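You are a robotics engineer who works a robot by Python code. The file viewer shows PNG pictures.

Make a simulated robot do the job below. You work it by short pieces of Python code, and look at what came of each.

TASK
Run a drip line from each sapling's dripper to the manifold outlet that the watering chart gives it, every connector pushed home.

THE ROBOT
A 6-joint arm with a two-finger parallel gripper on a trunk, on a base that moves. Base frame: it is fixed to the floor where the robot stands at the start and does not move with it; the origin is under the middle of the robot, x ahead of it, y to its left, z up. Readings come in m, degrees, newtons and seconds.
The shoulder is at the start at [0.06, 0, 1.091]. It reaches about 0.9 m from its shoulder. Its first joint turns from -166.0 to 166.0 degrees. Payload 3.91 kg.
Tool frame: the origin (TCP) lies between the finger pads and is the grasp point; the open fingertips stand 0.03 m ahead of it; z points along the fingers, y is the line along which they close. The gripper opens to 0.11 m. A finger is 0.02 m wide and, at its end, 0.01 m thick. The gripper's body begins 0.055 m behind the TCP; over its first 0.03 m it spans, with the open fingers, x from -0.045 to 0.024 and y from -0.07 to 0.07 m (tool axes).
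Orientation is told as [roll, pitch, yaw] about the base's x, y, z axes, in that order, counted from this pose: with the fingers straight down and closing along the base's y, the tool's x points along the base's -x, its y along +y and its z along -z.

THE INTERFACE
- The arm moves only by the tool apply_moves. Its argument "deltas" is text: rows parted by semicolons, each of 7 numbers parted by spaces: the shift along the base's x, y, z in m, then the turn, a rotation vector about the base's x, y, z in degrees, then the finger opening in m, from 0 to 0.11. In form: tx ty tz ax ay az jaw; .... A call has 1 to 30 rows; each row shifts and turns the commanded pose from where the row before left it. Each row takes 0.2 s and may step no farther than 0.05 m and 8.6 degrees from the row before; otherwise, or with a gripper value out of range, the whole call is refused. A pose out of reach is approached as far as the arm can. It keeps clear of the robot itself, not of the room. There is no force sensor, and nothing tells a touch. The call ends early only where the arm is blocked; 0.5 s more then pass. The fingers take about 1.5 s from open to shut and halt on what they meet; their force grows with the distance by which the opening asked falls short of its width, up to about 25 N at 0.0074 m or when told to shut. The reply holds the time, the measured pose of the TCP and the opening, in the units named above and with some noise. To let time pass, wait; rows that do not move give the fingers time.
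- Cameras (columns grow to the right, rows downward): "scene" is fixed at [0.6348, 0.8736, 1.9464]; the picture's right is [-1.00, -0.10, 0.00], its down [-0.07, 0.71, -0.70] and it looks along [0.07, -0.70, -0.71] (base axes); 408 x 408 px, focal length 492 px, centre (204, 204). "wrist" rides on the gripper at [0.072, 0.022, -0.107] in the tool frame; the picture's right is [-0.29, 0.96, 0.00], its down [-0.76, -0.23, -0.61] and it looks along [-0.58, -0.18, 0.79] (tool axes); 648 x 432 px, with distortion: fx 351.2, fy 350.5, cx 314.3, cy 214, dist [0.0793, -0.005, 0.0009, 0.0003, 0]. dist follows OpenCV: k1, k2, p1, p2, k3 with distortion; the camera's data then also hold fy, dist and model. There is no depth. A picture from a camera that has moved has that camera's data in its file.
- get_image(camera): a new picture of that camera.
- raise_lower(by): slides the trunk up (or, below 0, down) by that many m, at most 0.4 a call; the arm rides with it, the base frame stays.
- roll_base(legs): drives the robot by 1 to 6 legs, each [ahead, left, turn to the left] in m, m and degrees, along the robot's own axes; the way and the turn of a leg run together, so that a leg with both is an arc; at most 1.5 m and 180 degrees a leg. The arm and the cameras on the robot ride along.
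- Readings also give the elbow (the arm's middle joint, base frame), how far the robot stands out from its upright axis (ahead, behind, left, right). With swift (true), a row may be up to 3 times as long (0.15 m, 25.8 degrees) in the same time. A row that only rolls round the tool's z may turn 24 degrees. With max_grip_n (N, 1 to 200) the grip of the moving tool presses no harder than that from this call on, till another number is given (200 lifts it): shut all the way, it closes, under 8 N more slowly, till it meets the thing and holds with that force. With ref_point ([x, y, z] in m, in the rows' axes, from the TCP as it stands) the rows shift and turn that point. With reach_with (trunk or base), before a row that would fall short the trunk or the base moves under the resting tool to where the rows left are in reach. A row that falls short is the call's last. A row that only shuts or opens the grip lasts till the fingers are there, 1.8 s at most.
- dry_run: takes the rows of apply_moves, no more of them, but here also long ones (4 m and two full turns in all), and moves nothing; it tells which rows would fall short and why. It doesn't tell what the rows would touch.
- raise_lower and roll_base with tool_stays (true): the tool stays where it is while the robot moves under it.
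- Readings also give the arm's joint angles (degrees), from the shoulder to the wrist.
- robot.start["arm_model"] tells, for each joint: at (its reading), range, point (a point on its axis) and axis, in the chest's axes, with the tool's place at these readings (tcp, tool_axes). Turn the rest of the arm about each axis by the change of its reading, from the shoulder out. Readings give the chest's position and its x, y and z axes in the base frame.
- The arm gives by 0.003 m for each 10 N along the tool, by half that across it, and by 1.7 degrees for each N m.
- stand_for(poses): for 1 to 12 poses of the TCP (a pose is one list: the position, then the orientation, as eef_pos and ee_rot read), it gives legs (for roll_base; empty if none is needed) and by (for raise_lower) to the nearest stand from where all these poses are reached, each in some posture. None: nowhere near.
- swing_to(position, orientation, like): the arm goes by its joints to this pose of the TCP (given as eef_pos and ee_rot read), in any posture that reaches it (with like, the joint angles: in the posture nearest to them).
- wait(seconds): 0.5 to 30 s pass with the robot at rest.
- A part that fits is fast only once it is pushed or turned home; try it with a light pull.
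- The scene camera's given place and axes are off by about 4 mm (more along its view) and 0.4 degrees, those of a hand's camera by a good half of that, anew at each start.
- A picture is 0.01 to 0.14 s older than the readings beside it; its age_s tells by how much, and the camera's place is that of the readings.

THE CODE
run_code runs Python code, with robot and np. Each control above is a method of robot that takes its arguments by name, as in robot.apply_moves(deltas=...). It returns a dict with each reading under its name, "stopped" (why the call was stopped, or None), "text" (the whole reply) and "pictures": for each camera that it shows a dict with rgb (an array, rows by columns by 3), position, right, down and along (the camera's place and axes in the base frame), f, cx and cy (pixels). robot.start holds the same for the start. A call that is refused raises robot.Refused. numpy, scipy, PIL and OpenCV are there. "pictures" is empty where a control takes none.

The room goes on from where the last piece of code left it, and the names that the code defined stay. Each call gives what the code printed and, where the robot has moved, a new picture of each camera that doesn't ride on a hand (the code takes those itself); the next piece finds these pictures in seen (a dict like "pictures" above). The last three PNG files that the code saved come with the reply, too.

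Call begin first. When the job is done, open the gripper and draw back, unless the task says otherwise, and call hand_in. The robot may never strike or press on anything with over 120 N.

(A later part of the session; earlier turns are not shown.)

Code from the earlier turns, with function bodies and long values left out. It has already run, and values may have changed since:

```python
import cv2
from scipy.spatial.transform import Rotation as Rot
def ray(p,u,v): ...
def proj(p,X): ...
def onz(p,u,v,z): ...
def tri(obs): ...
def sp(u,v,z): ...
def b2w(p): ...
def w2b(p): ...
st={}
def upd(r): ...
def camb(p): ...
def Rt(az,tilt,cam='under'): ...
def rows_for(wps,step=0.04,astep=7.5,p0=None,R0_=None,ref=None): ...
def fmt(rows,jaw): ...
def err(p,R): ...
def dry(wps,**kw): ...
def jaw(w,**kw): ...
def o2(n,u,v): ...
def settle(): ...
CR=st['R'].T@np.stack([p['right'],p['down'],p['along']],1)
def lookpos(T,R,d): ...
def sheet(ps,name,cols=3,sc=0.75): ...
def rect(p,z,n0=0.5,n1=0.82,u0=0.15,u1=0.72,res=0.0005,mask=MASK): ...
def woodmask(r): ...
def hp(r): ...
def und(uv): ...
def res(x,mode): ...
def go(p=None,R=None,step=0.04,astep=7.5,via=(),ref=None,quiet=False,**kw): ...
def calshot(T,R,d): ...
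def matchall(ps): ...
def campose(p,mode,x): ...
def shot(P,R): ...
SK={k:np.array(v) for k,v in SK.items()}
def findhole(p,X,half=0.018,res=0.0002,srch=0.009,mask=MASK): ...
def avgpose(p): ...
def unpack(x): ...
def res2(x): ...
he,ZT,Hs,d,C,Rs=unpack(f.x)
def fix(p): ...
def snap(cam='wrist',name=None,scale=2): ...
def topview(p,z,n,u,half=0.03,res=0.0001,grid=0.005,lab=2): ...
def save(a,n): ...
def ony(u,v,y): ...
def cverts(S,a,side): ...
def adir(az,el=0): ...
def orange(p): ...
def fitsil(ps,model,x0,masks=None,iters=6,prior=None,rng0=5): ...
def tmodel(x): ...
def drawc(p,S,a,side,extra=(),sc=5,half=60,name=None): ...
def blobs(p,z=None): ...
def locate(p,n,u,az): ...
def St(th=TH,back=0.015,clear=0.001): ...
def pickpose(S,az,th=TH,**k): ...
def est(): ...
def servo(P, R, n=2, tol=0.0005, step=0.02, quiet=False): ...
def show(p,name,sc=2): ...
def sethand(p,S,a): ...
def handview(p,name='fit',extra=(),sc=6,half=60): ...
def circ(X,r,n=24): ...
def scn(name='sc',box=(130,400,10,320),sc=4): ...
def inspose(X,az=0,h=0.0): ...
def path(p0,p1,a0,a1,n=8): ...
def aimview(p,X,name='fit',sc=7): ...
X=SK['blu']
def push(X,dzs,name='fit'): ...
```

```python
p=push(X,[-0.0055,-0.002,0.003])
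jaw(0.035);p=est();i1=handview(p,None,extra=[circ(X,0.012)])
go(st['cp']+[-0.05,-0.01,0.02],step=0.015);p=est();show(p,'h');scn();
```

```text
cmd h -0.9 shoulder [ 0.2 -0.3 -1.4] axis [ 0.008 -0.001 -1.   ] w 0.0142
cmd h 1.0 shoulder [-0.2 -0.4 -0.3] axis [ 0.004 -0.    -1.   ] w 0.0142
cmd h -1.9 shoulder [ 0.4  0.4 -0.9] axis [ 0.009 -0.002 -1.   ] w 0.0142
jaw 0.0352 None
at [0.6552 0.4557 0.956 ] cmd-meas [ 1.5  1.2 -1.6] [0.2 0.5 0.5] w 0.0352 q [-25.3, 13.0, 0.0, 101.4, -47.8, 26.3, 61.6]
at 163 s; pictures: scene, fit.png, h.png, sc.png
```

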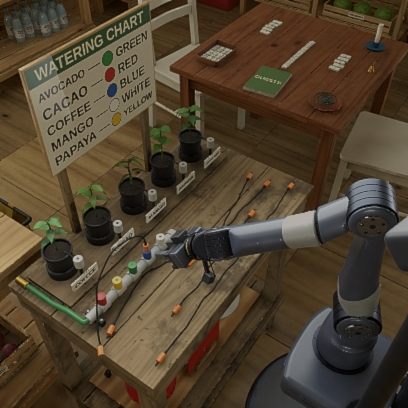

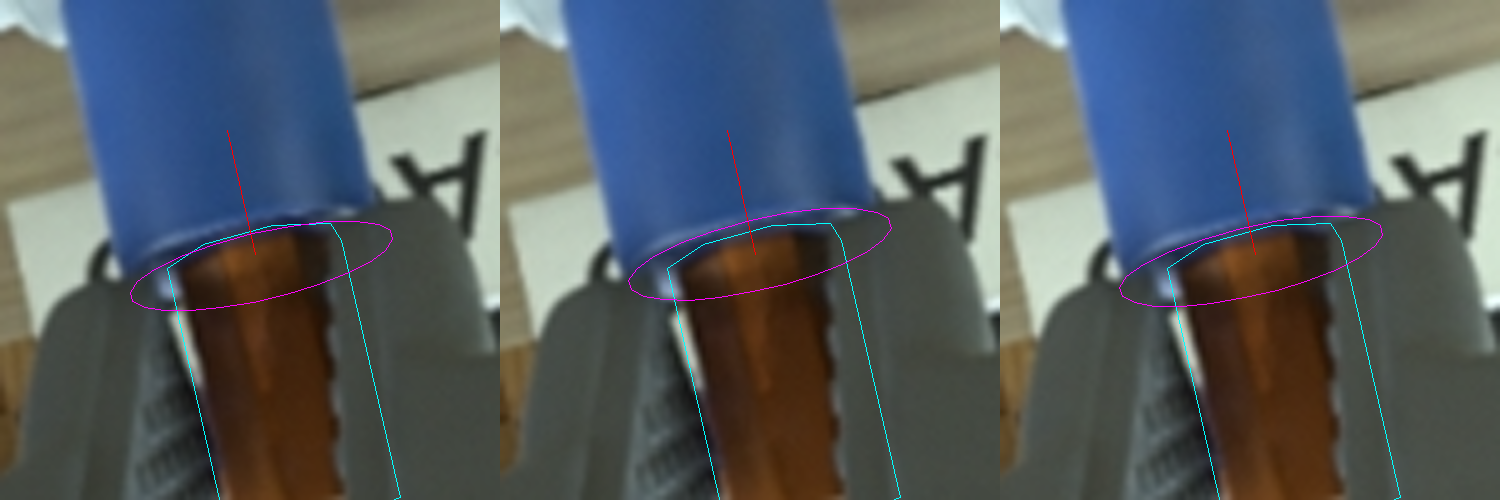

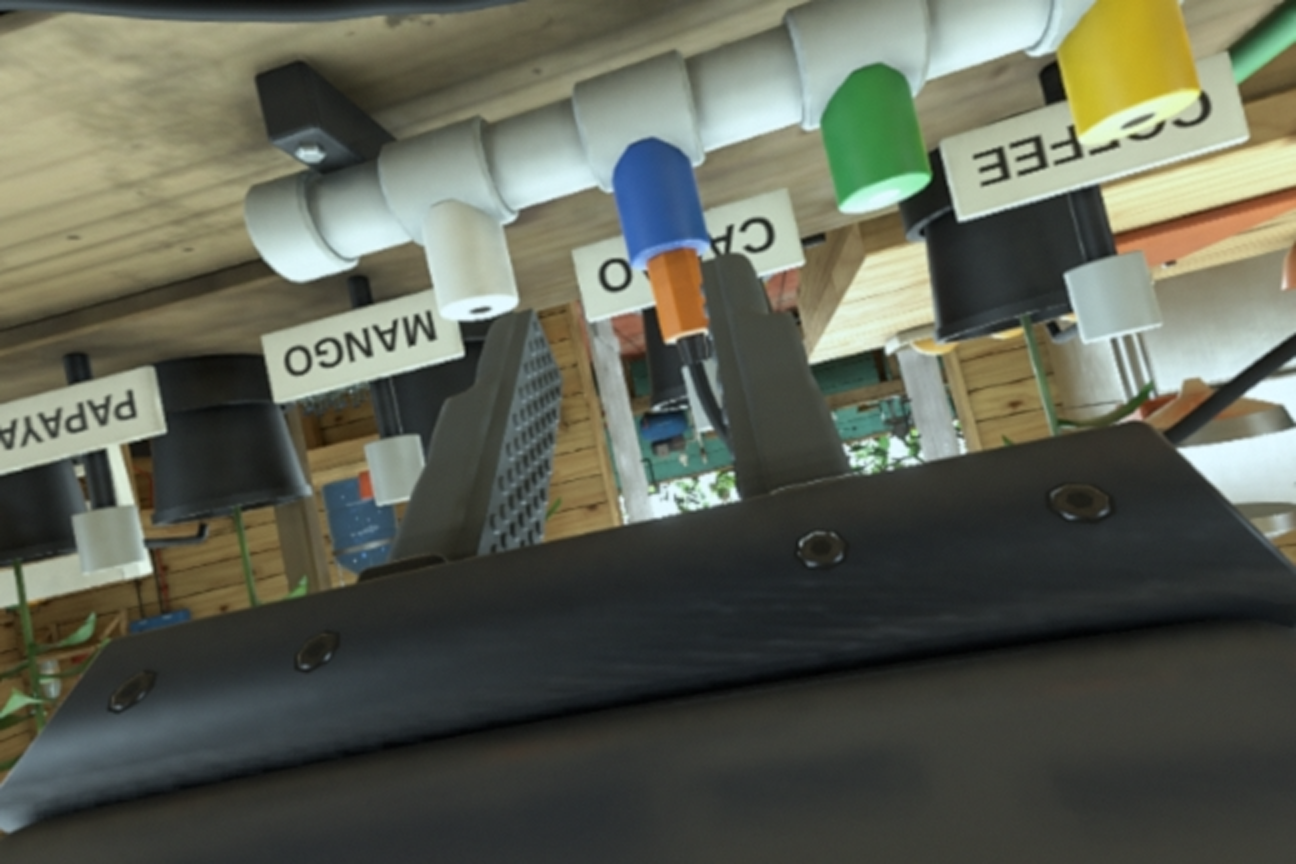

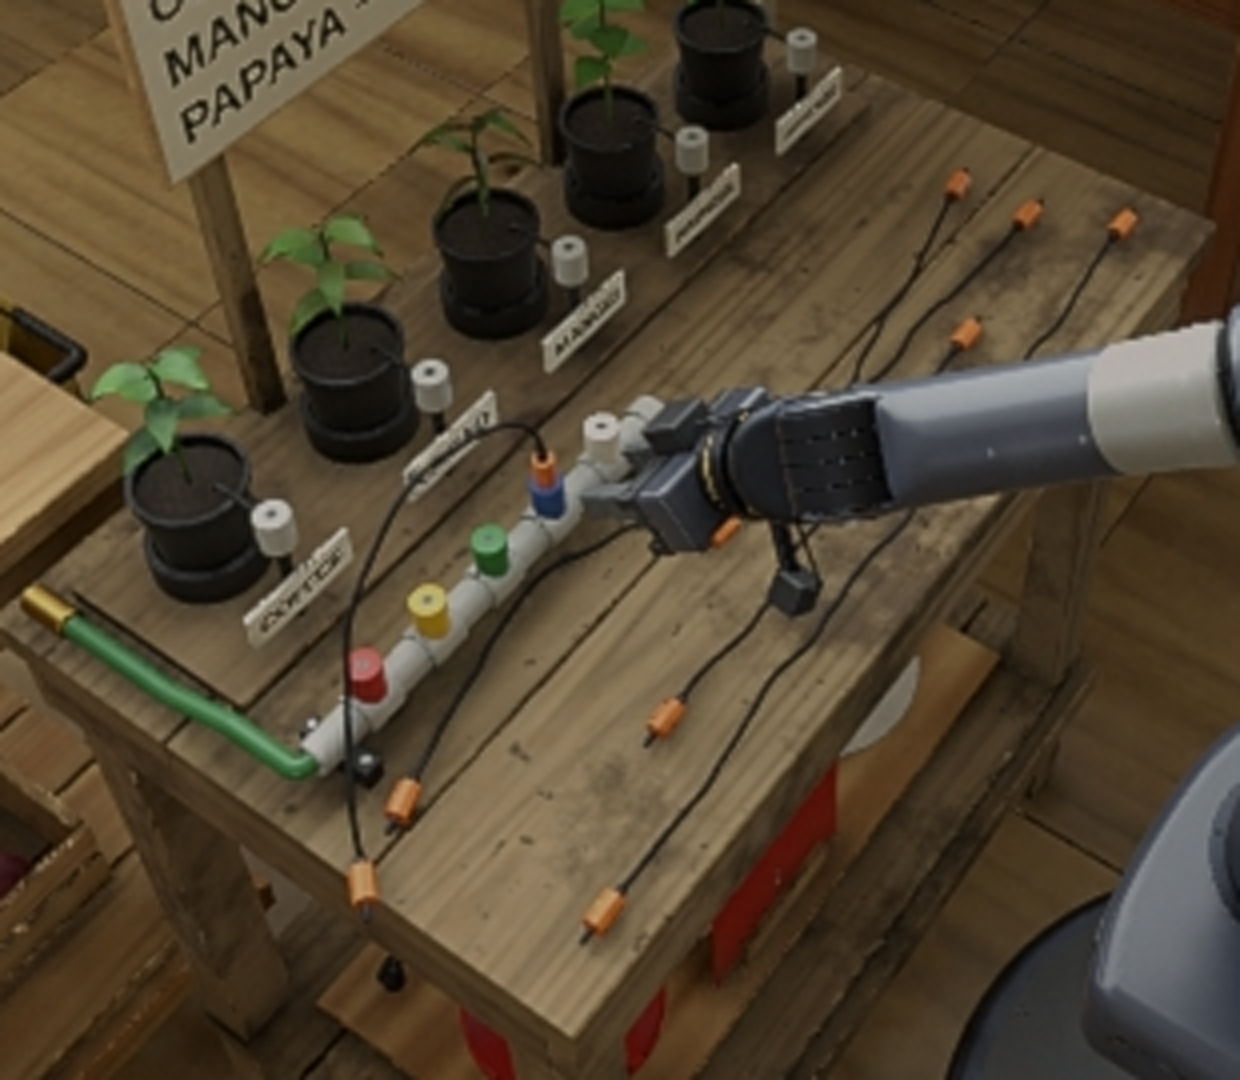

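```python
go([0.56,0.48,0.98],Rt(0,35),step=0.03)
go([0.57,0.72,0.93],Rt(0,25));v1=est();show(v1,'v1')
go([0.60,0.70,1.04],Rt(-30,10))
go([0.64,0.72,1.0],Rt(100,20,'top'));v2=est();show(v2,'v2')
def blobuv(p):
    im=p['rgb'].astype(int);m=((im[...,0]-im[...,1]>30)&(im[...,1]-im[...,2]>25)&(im[...,0]>70)&(im[...,1]>0.38*im[...,0])&(im[...,2]<0.42*im[...,0])).astype('u1')
    m=cv2.morphologyEx(m,cv2.MORPH_CLOSE,np.ones((7,7)))
    n,l,s,c=cv2.connectedComponentsWithStats(m)
    return [(c[i].round(1),int(s[i,4])) for i in range(1,n) if s[i,4]>40]
print(blobuv(v1),blobuv(v2))
```

```text
at [0.5592 0.4784 0.9822] cmd-meas [ 0.8  1.6 -2.2] [0.2 0.1 0.3] w 0.0352 q [-33.8, 2.7, 0.0, 100.7, -25.2, 49.2, 45.8]
at [0.5699 0.7174 0.9307] cmd-meas [ 0.1  2.6 -0.7] [0.3 0.5 0.3] w 0.0352 q [-54.4, 34.4, 0.0, 66.5, -22.8, 65.6, 61.6]
at [0.5981 0.6981 1.0426] cmd-meas [ 1.9  1.9 -2.6] [0.3 0.2 0.1] w 0.0352 q [-47.0, 43.3, 0.0, 30.2, -10.3, 104.0, 74.2]
at [0.6381 0.7184 1.0023] cmd-meas [ 1.9  1.6 -2.3] [ 0.5 -0.1  0.2] w 0.0352 q [-36.4, 46.0, 0.0, 34.0, 17.6, 91.1, 118.1]
[(array([103.7,   2.7]), 145), (array([164.4,   3.4]), 88), (array([625.3,  27.5]), 334), (array([538.6,  55.5]), 515), (array([596.1,  66.3]), 481), (array([523.3,  89. ]), 437), (array([  9. , 149.4]), 355), (array([344.9, 152.1]), 102), (array([292.4, 176.5]), 260)] [(array([358.2, 111.4]), 106), (array([205.3, 208.5]), 122), (array([ 99.8, 225.6]), 76)]
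at 172 s; pictures: scene, v1.png, v2.png
```

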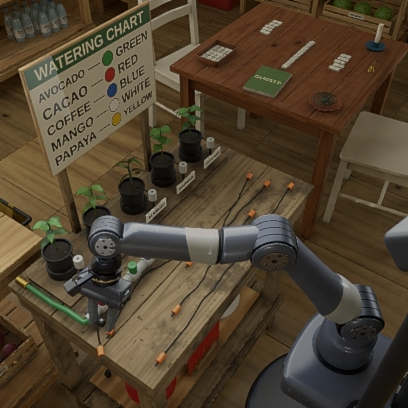

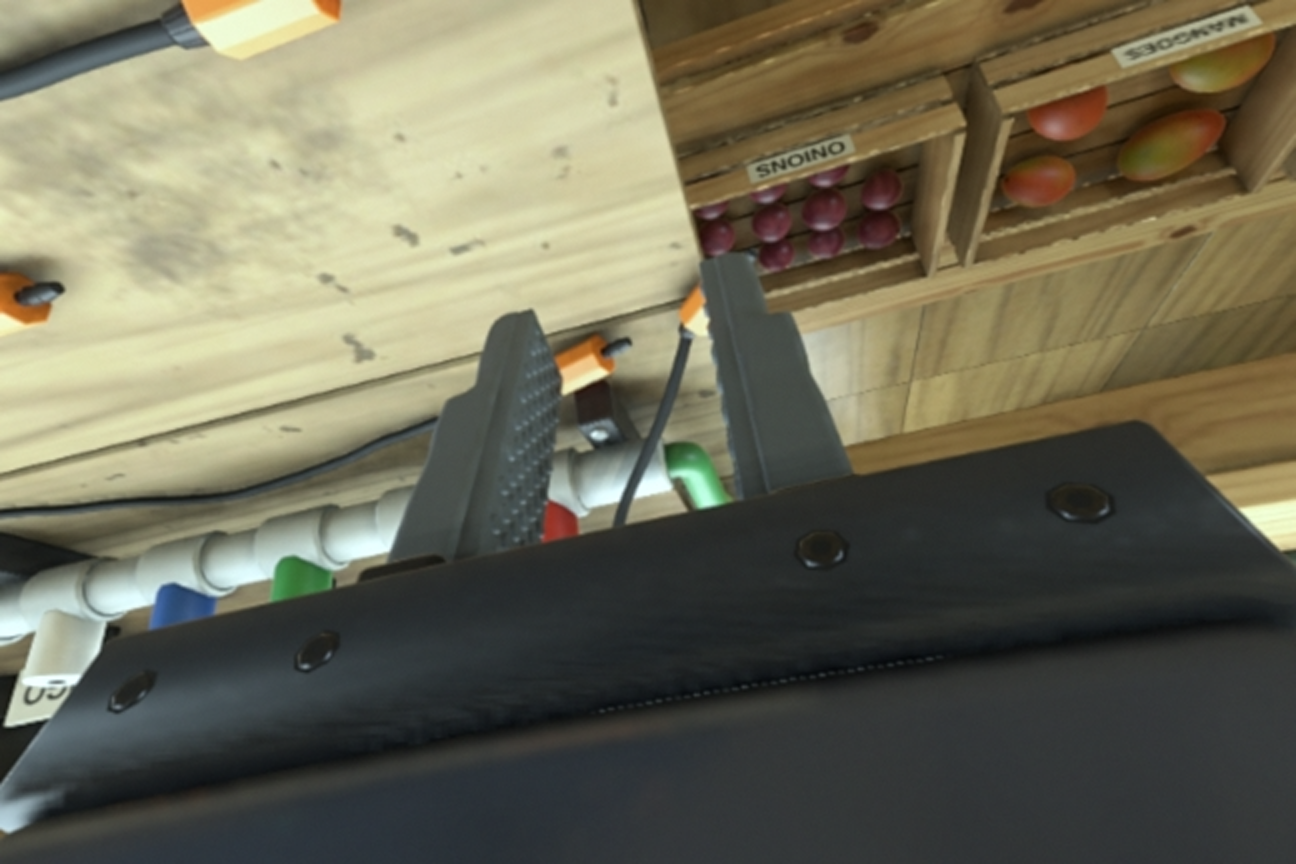

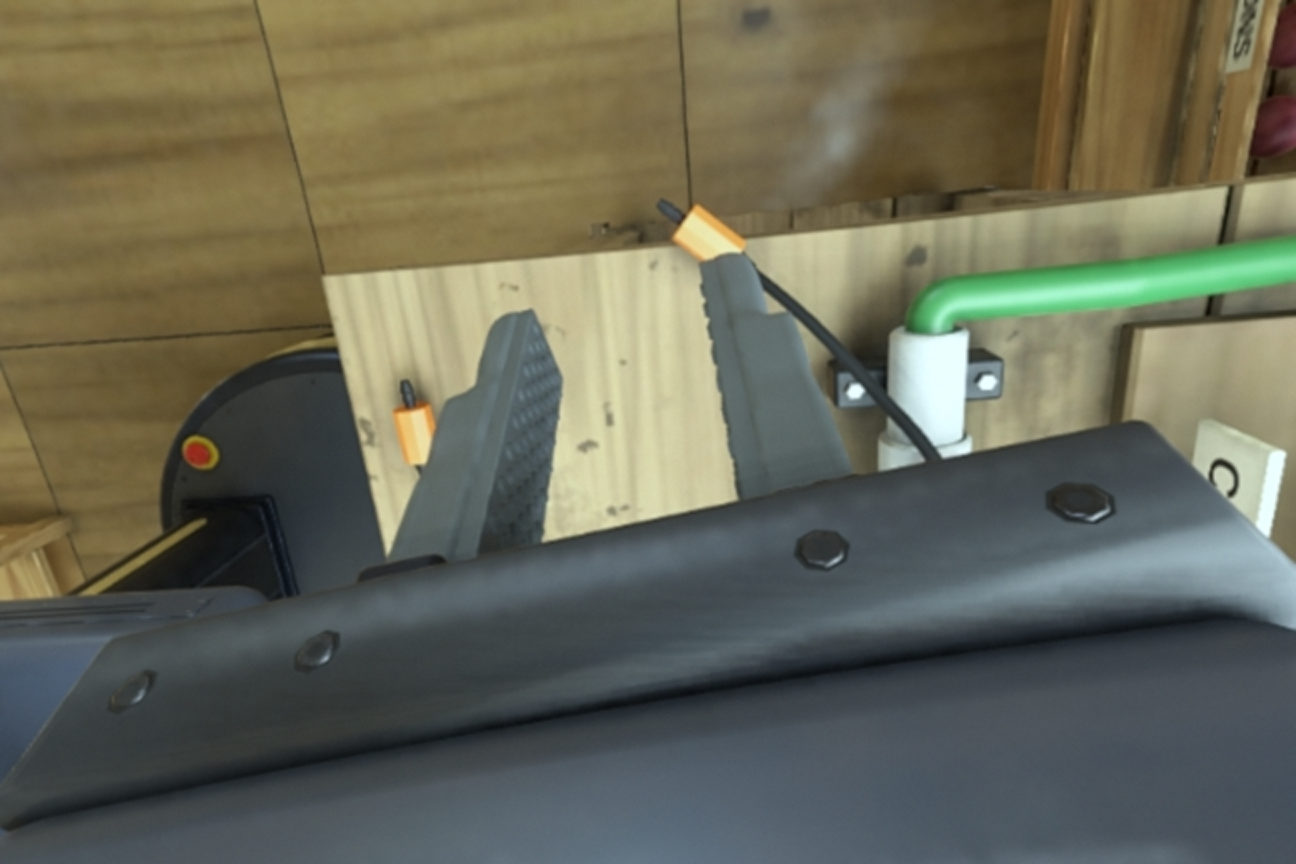

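```python
dv=CR@np.array([(310-314.3)/351,(85-214)/351,1]);dv/=np.linalg.norm(dv)
T=np.array([0.655,0.735,0.85])
R=Rt(135,25,'top');P=lookpos(T,R,0.23);print(P,dry([(P,R)]))
go(P,R);v2=est()
R=Rt(30,25);P=lookpos(T,R,0.22);print(P,dry([([0.58,0.69,1.0],Rt(-10,10)),(P,R)]))
go(P,R,via=[([0.58,0.69,1.0],Rt(-10,10))]);v1=est()
def crops(ps,T,half=60,sc=6,name='fit'):
    ims=[]
    for p in ps:
        c=proj(p,T)[0].astype(int);x0,y0=max(0,min(648-2*half,c[0]-half)),max(0,min(432-2*half,c[1]-half))
        ims.append(cv2.resize(p['rgb'][y0:y0+2*half,x0:x0+2*half],None,fx=sc,fy=sc,interpolation=cv2.INTER_CUBIC));p['crop']=(x0,y0,sc,(len(ims)-1)*2*half*sc)
    save(np.hstack(ims),name)
def cp(p,x,y):
    x0,y0,sc,off=p['crop'];return (p,x0+(x-off+.5)/sc-.5,y0+(y+.5)/sc-.5)
crops([v1,v2],T)
```

```text
[0.6944 0.6966 0.9489] every row is in reach
at [0.6925 0.6943 0.9507] cmd-meas [ 1.9  2.3 -1.8] [0.6 0.3 0.8] w 0.0352 q [-30.1, 67.3, 0.0, 4.0, 25.8, 112.9, 85.1]
[0.6258 0.7179 0.9482] every row is in reach
at [0.6233 0.7153 0.9514] cmd-meas [ 2.6  2.5 -3.2] [-0.8  0.3  0.8] w 0.0352 q [-45.2, 34.5, 0.0, 62.9, -7.4, 57.9, 18.6]
at 178 s; pictures: scene, fit.png
```

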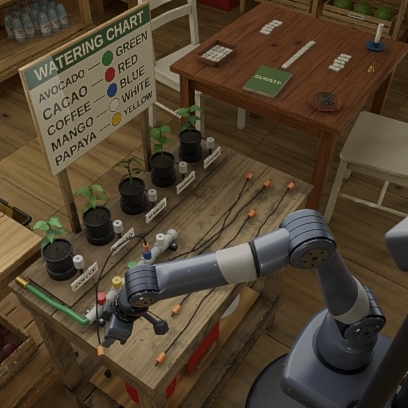

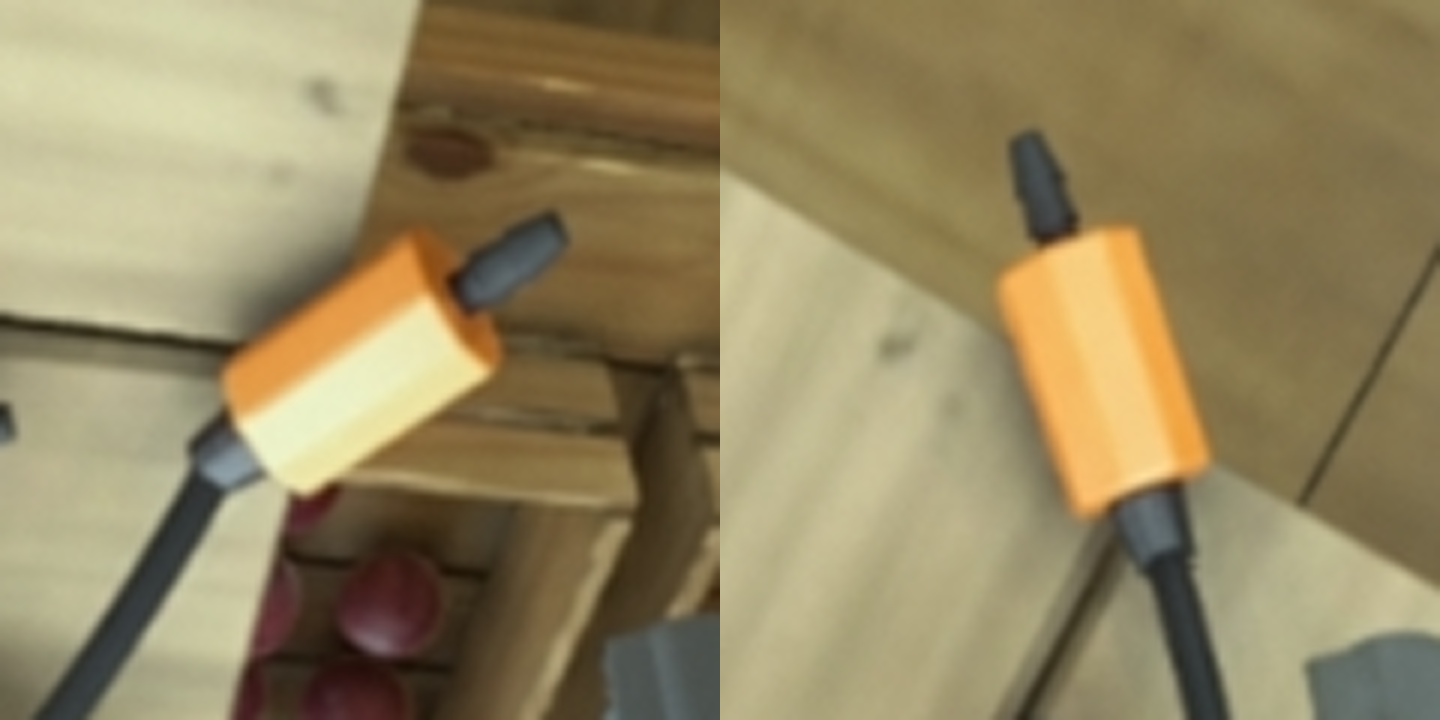

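```python
def frame3(x):
    a=adir(x[3],x[4]);s=np.cross([0,0,1],a);s/=np.linalg.norm(s);s=Rot.from_rotvec(a*np.radians(x[5])).apply(s)
    return x[:3]/1e3,a,s
def fit3(ps,tip,tail,name='fit'):
    a=tip-tail;L=np.linalg.norm(a);a/=L;S=tip-0.012*a
    x0=np.r_[S*1e3,np.degrees(np.arctan2(a[1],a[0])),np.degrees(np.arcsin(a[2])),0]
    x,c,m=fitsil(ps,lambda x:cverts(*frame3(x)),x0,prior=lambda x:np.r_[(x[3:5]-x0[3:5])/1.0,x[5]/10])
    print('L',round(L,4),'init',x0.round(1),'fit',x.round(1),c,round(m,2))
    save(np.hstack([drawc(p,*frame3(x)) for p in ps]),name);return x
tip,e1=tri([cp(v1,558,226),cp(v2,1025,134)]);tail,e2=tri([cp(v1,208,472),cp(v2,1168,560)]);print(tip,e1,tail,e2)
x=fit3([v1,v2],tip,tail)
```

```text
[0.6389 0.751  0.8471] [0.0002, 0.0002] [0.6717 0.7224 0.8486] [0.0003, 0.0003]
L 0.0436 init [648.  743.1 847.5 138.9  -2.    0. ] fit [647.8 743.3 847.4 138.7  -2.  -16.7] 104 0.25
at 178 s; pictures: fit.png
```

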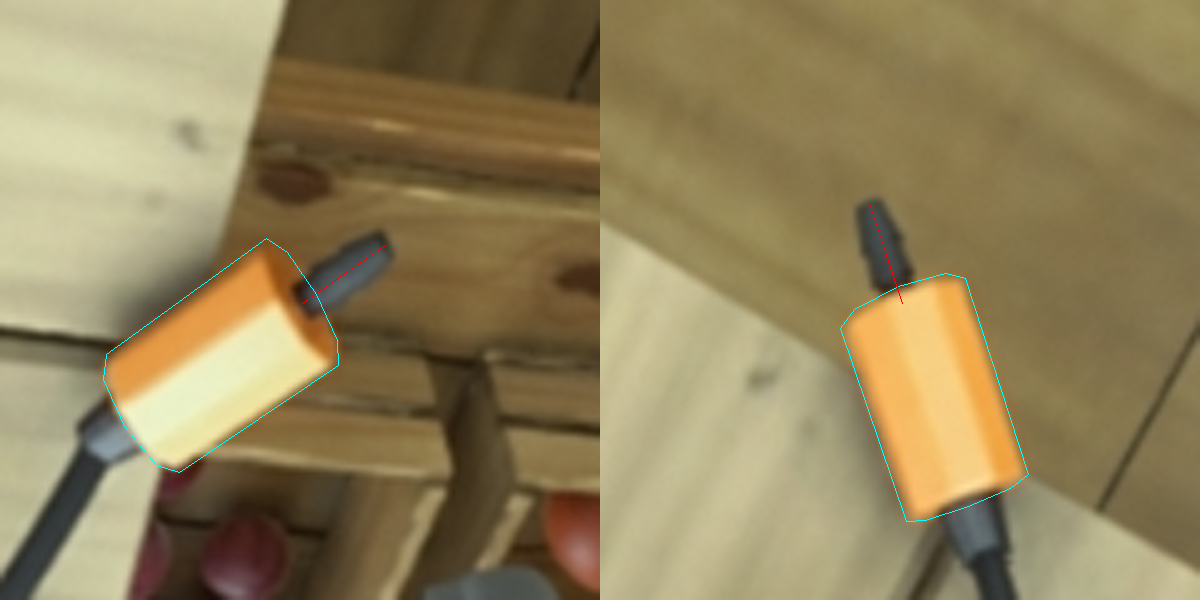

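```python
def pick3(x,th,back=0.015,clear=0.001):
    S,a,s=frame3(x);R=Rt(x[3],th+x[4],'top');P=S-R@St(th,back,clear)
    low=min((P+R@[sx,0,0.03])[2] for sx in(-.01,.01))
    return P,R,low-ZT
P,R,low=pick3(x,30);print(P,low)
W=[([0.60,0.71,1.0],Rt(-10,10)),(P+[-0.02,0.01,0.09],Rt(138,15,'top')),(P+[0,0,0.04],R)]
print(dry(W+[(P,R)]))
```

```text
[0.6632 0.7298 0.8726] 0.0012689636644112046
every row is in reach
at 178 s; pictures: scene
```

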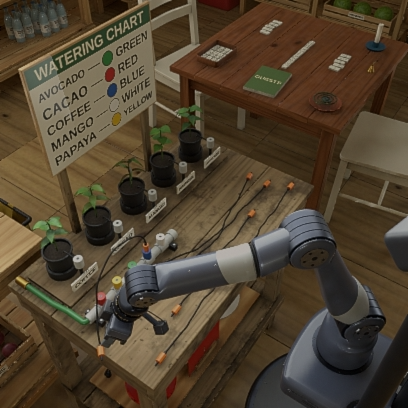

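```python
go(*W[-1],via=W[:-1],step=0.03)
p=servo(P+[0,0,0.02],R,n=1,step=0.01);i1=drawc(p,*frame3(x))
save(i1,'fit');show(p,'h');scn();
```

```text
at [0.6602 0.7293 0.9144] cmd-meas [ 3.   0.5 -1.8] [ 0.5 -0.   0.9] w 0.0352 q [-33.3, 64.3, 0.0, 17.3, 27.6, 104.5, 81.0]
servo 1 ep [0.6624 0.7291 0.8934] err mm [ 0.8  0.6 -0.8] [ 0.1 -0.3 -0.1] w 0.0352 [-33.2, 65.2, 0.0, 19.1, 27.6, 102.5, 78.8]
at 183 s; pictures: scene, fit.png, h.png, sc.png
```

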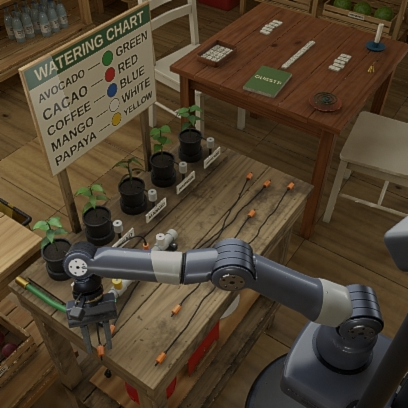

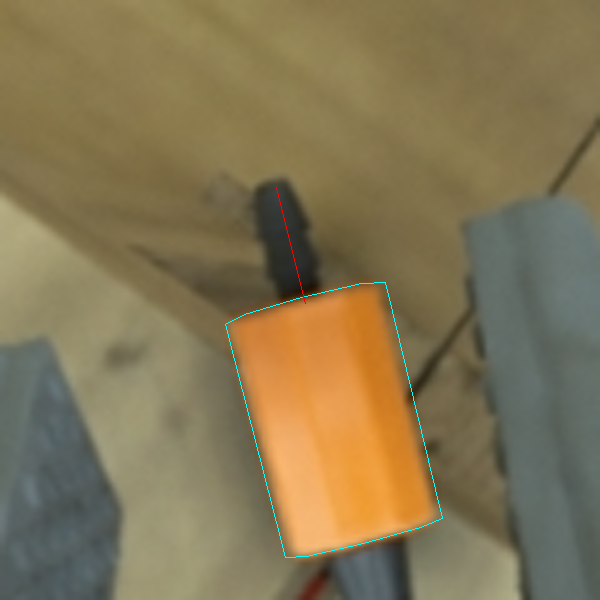

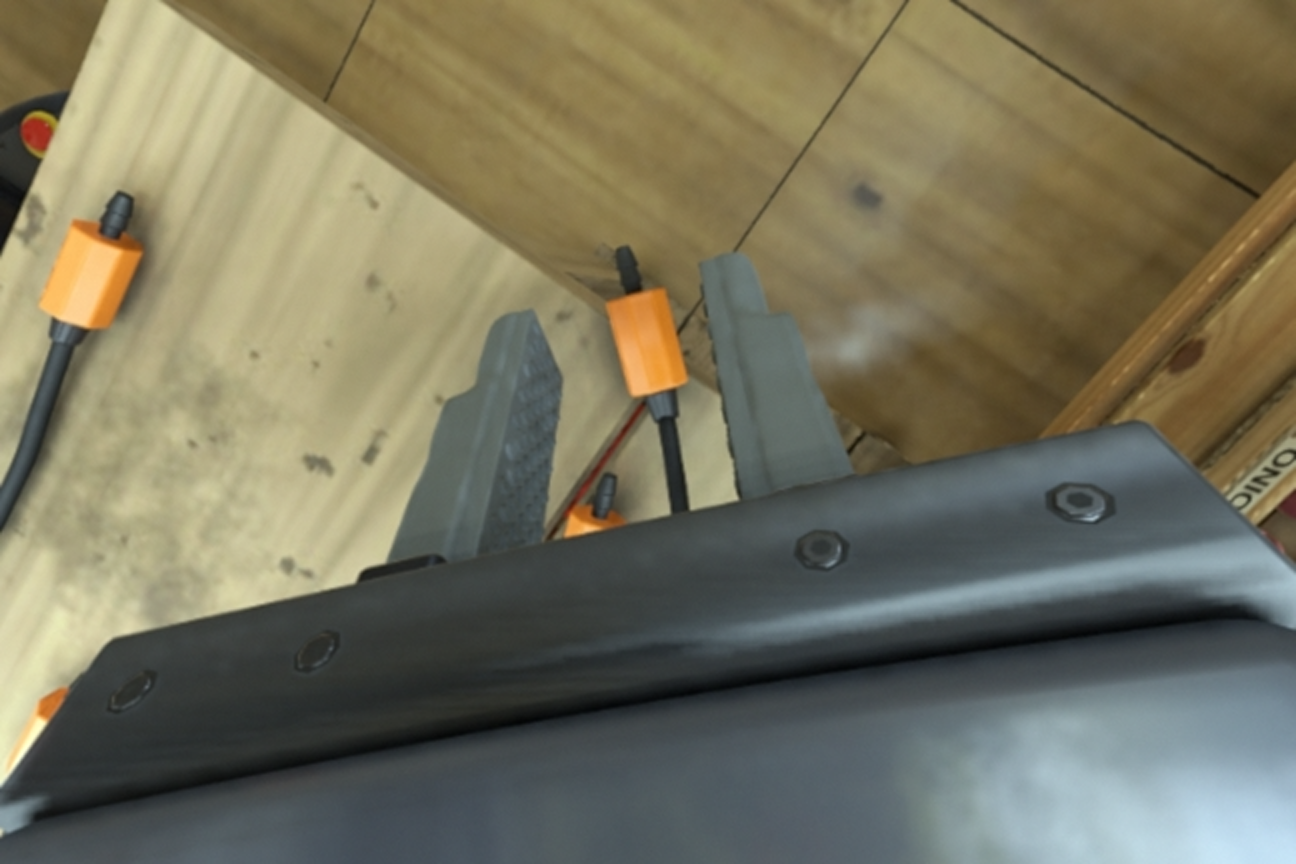

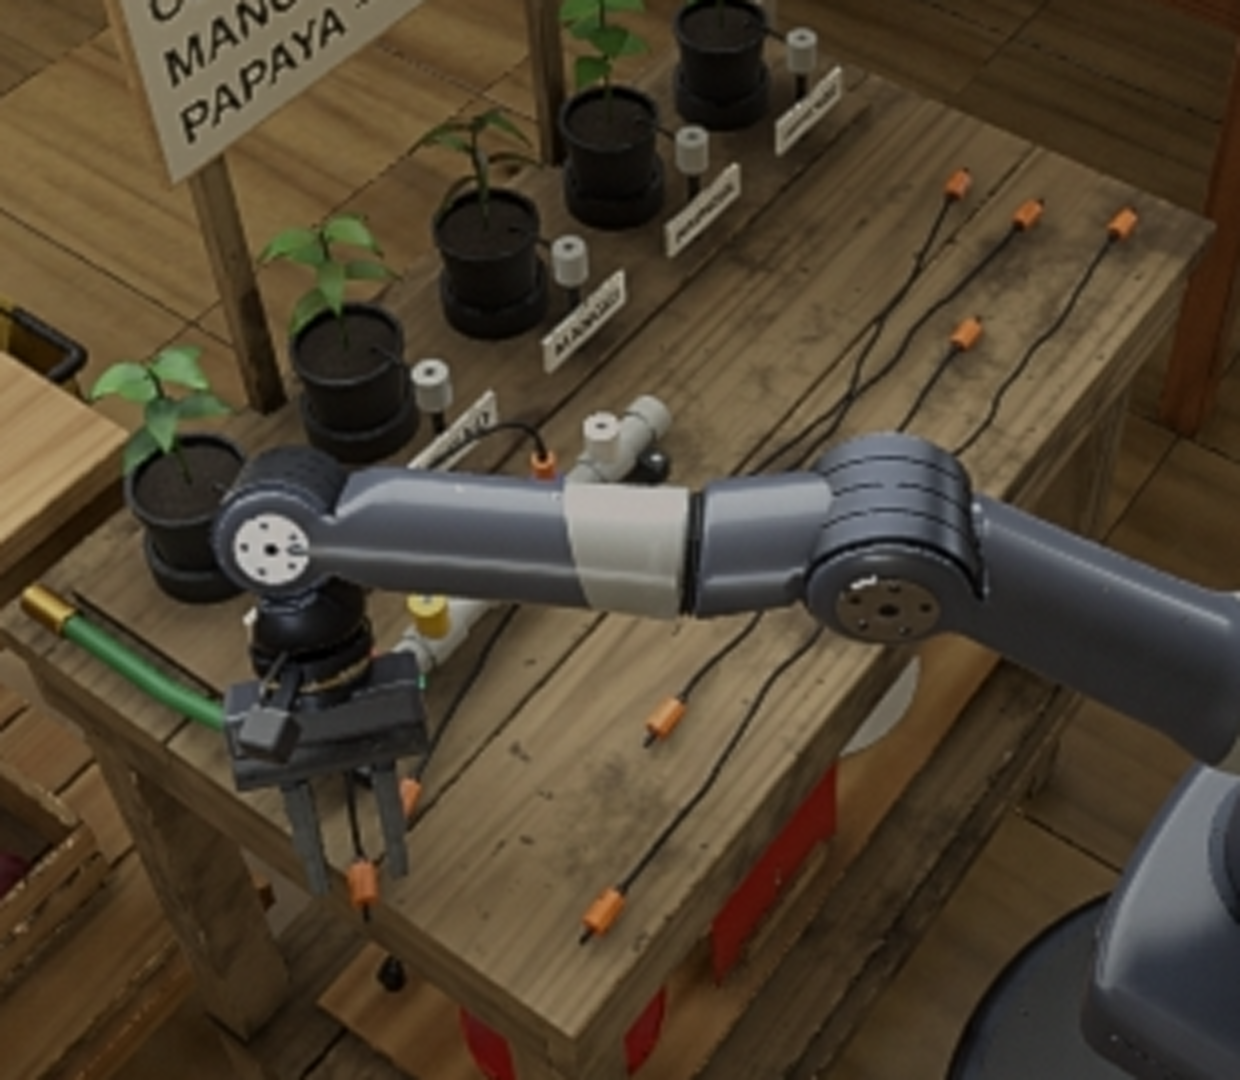

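```python
p=servo(P,R,n=1,step=0.01);i1=drawc(p,*frame3(x));pre=p
S,a,s=frame3(x);print('in tool',p['eR'].T@(S-p['ep']),St(30))
save(i1,'fit')
```

```text
servo 1 ep [0.6633 0.73   0.8735] err mm [-0.1 -0.3 -0.9] [-0.1  0.1  0. ] w 0.0352 [-33.3, 65.2, 0.0, 22.6, 27.3, 99.1, 77.0]
in tool [ 0.0058 -0.0004  0.0326] [0.0062 0.     0.0319]
at 186 s; pictures: scene, fit.png
```

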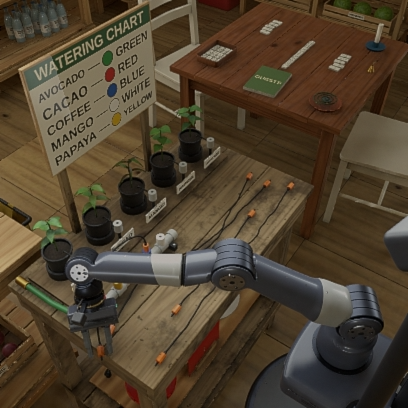

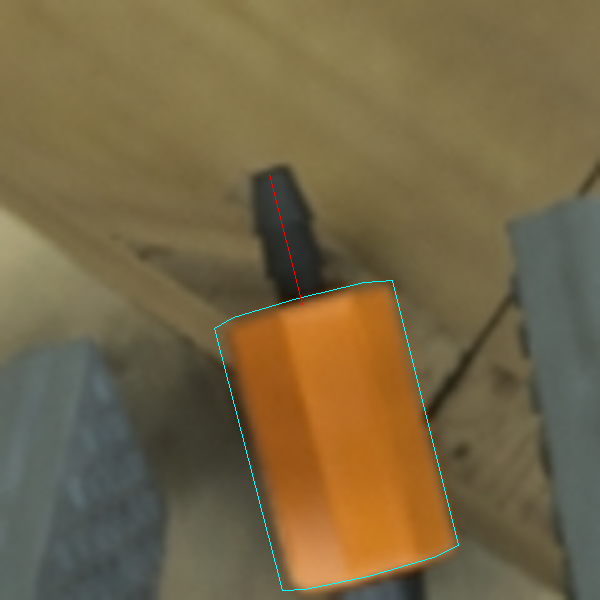

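```python
sethand(pre,S,a);st['hS'][1]=0.0002
jaw(0.0);p=est();i0=handview(p,None,sc=5,half=50)
go(st['cp']+[-0.01,-0.025,0.09],step=0.015);p=est();i1=handview(p,None,sc=5,half=50)
W=path(st['cp'],[0.69,0.64,1.02],(-41.3,-28),(0,60),n=6)
print(dry(W))
go(*W[-1],via=W[:-1],step=0.02,astep=5)
p=est();i2=handview(p,None,sc=5,half=50);save(np.hstack([i0,i1,i2]),'fit');scn();
```

```text
hand [ 0.0058 -0.0004  0.0326] th 30.0
jaw 0.0142 None
at [0.6523 0.7056 0.9656] cmd-meas [ 3.3  1.2 -4.2] [ 0.5 -0.2  0.9] w 0.0142 q [-31.9, 59.7, 0.0, 17.5, 28.3, 109.1, 80.8]
every row is in reach
at [0.6873 0.6386 1.0212] cmd-meas [ 2.7  1.4 -1.2] [-1.1  0.5  0.6] w 0.0142 q [-45.7, 27.5, 0.0, 75.6, -61.1, 45.0, 79.9]
at 196 s; pictures: scene, fit.png, sc.png
```

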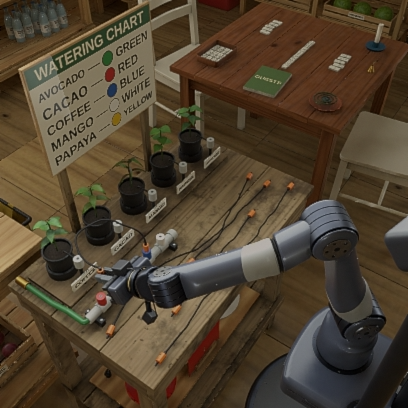

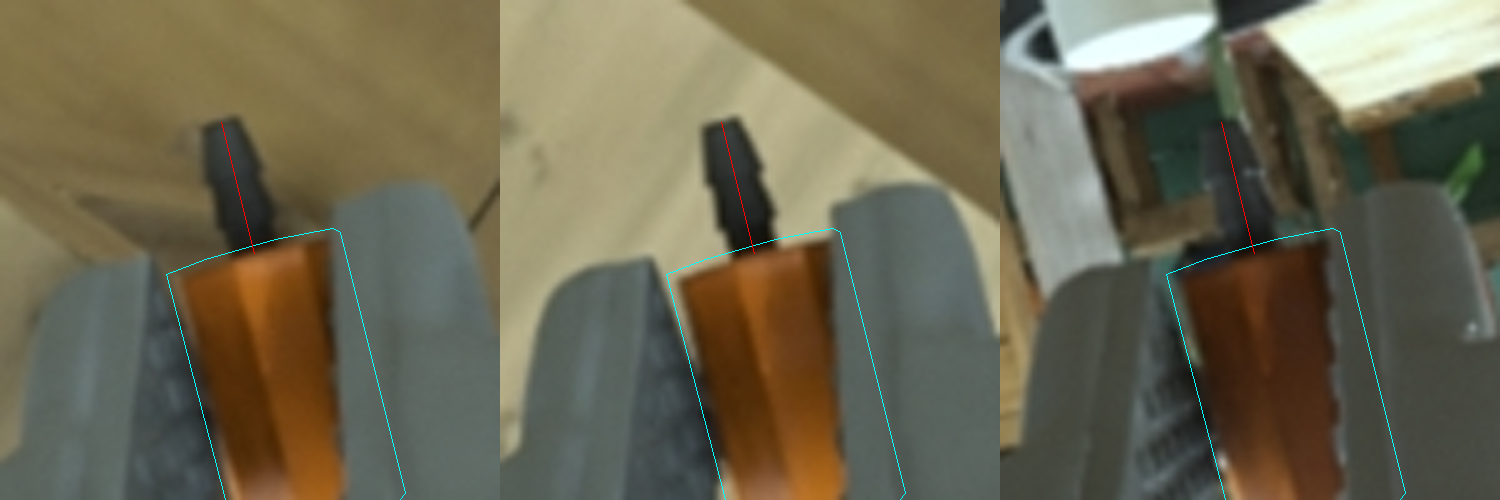

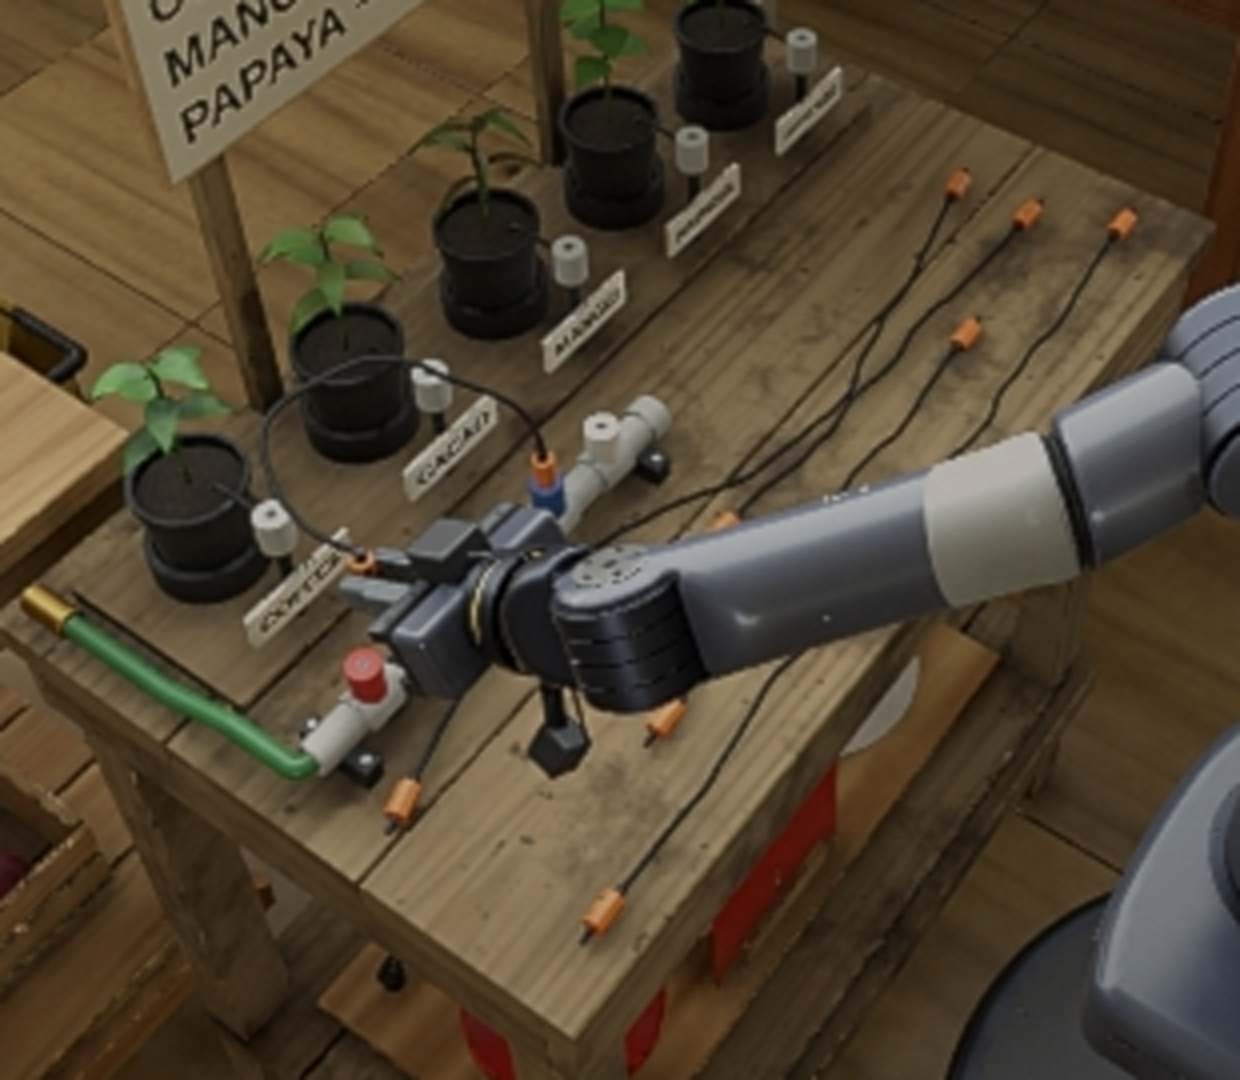

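```python
X=SK['coffee']
P,R=inspose(X,0,0.04)
print(dry([(P,R),(P-[0,0,0.05],R)]))
go(P,R,step=0.015,astep=4)
P,R=inspose(X,0,0.016)
p=servo(P,R,step=0.01)
aimview(p,X);show(p,'h');scn();
print('shoulder',p['ep']+p['eR']@st['hS']-X,p['eR']@st['ha'])
```

```text
every row is in reach
at [0.8006 0.6141 1.0223] cmd-meas [ 2.4 -0.7 -3. ] [-1.1  0.5  0.6] w 0.0142 q [-35.0, 38.3, 0.0, 59.2, -51.3, 39.3, 64.2]
servo 2 ep [0.8023 0.6144 0.9952] err mm [ 0.7 -1.1  0.1] [-0.2  0.  -0. ] w 0.0142 [-34.9, 39.7, 0.0, 61.1, -54.2, 37.3, 67.0]
shoulder [-0.0006  0.0012  0.0159] [ 0.0008  0.0034 -1.    ]
at 202 s; pictures: scene, fit.png, h.png, sc.png
```

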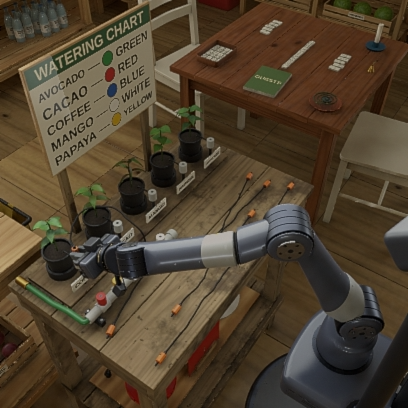

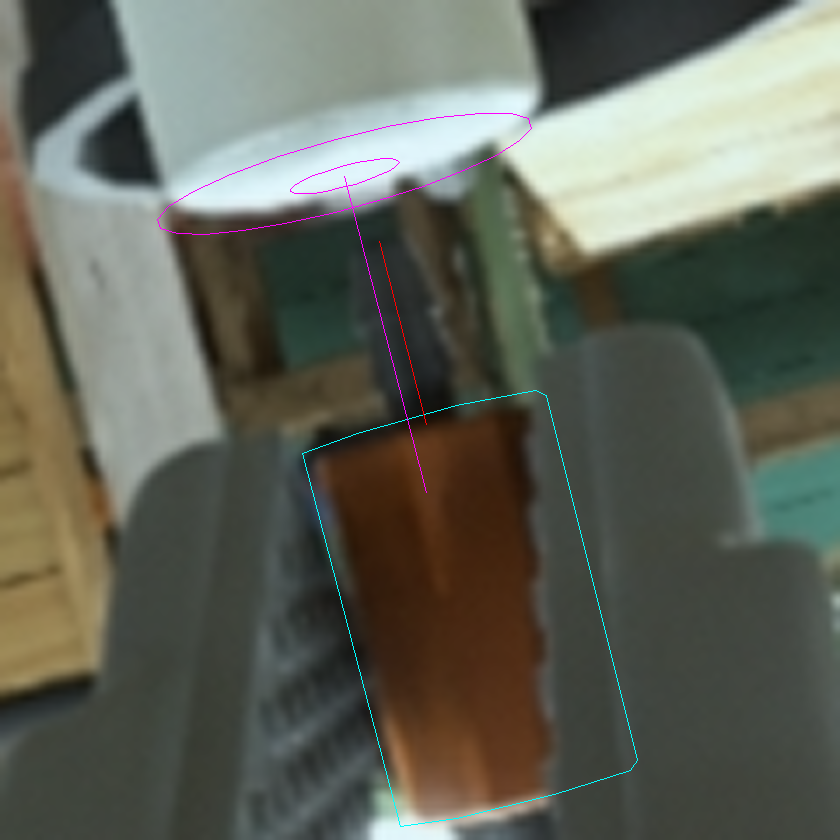

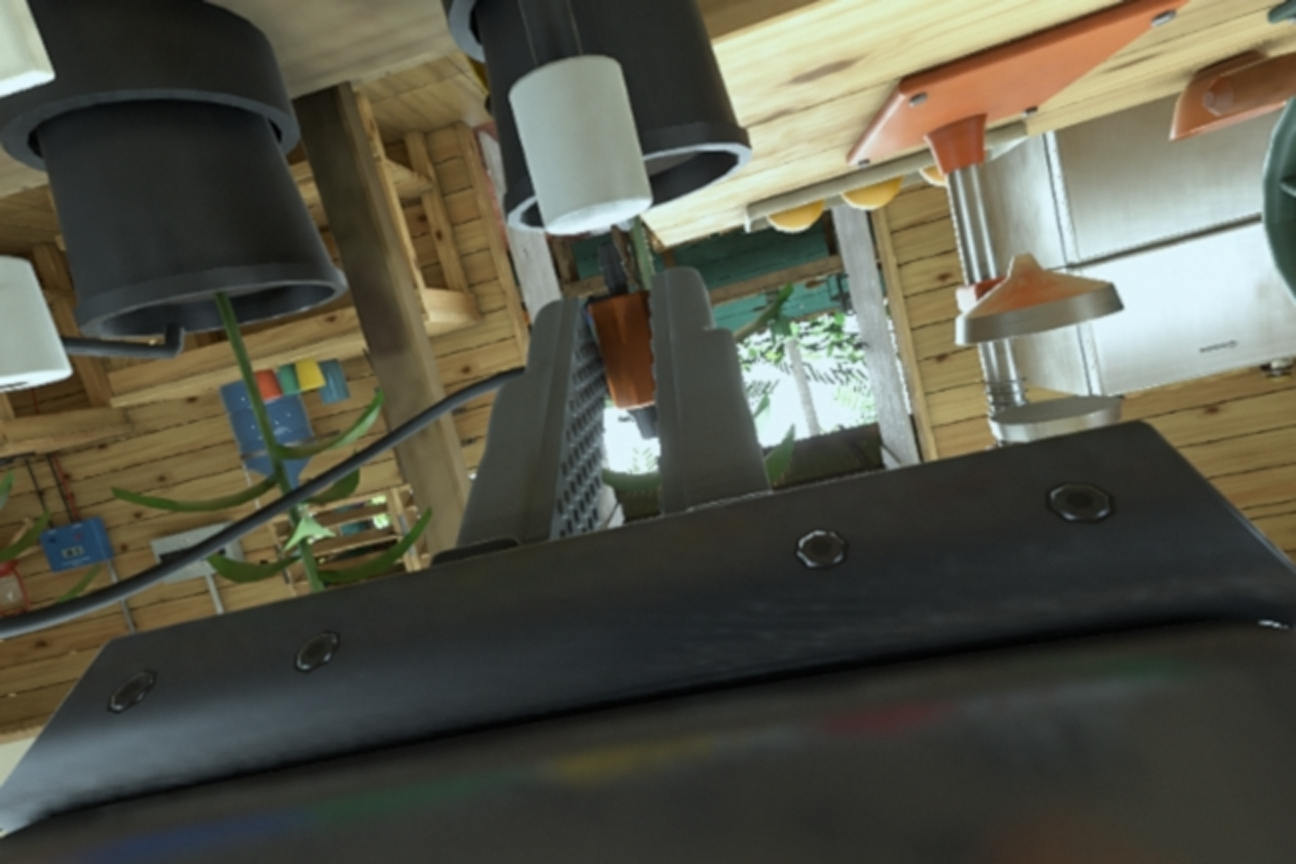

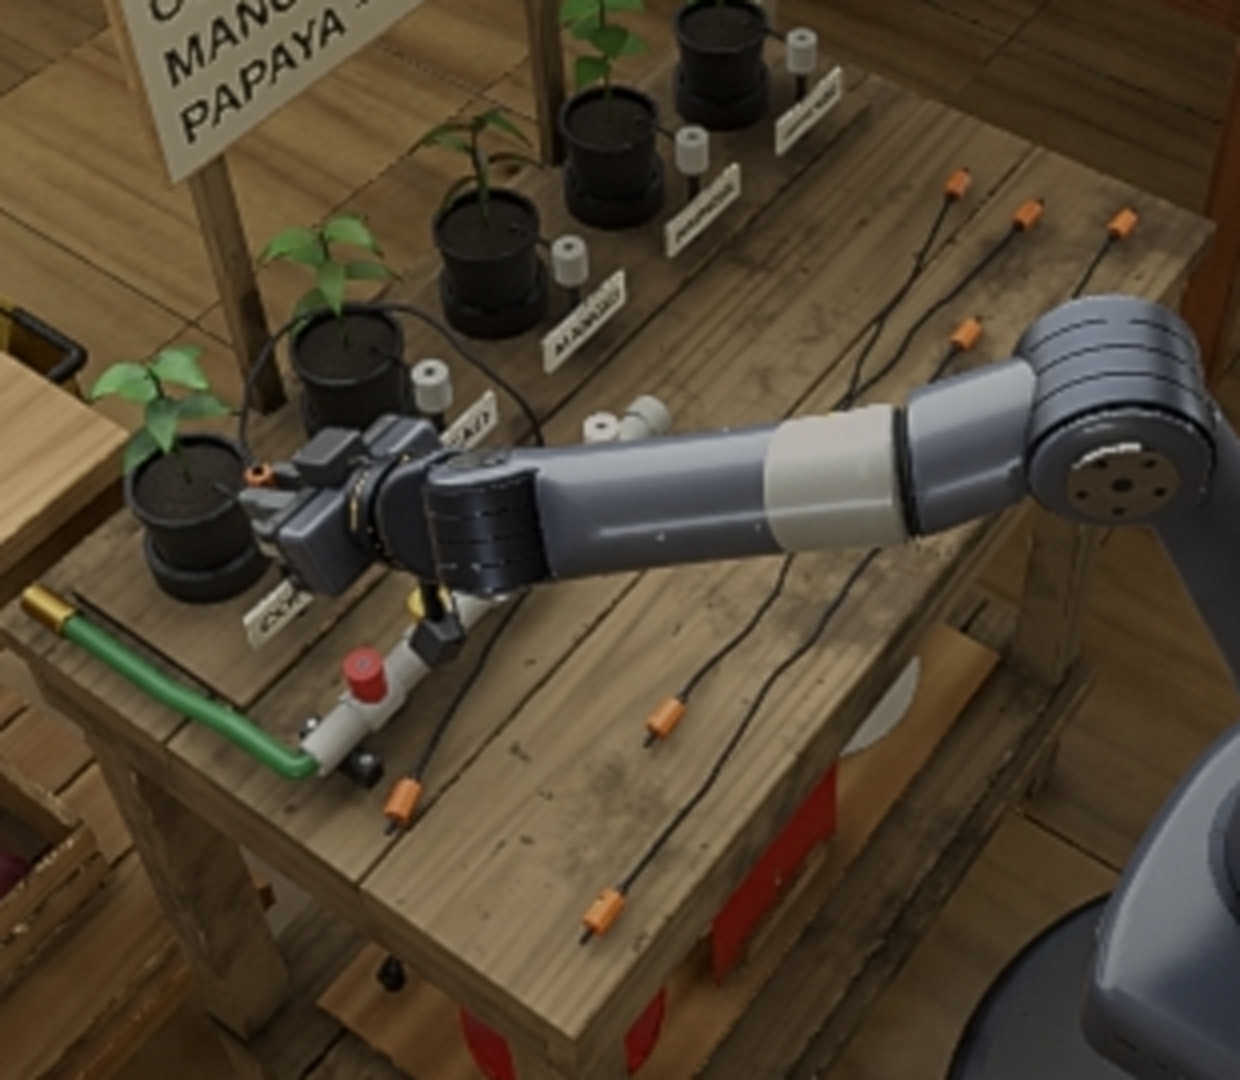

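```python
p=push(X,[0.005,0.003,0.003])
```

```text
cmd h 10.9 shoulder [ 0.8 -0.5 11.6] axis [ 0.001  0.004 -1.   ] w 0.0142
cmd h 8.0 shoulder [-0.7 -0.4  9.1] axis [ 0.002  0.003 -1.   ] w 0.0142
cmd h 5.1 shoulder [-0.3 -0.   7.4] axis [ 0.007  0.003 -1.   ] w 0.0142
at 206 s; pictures: scene, fit.png
```

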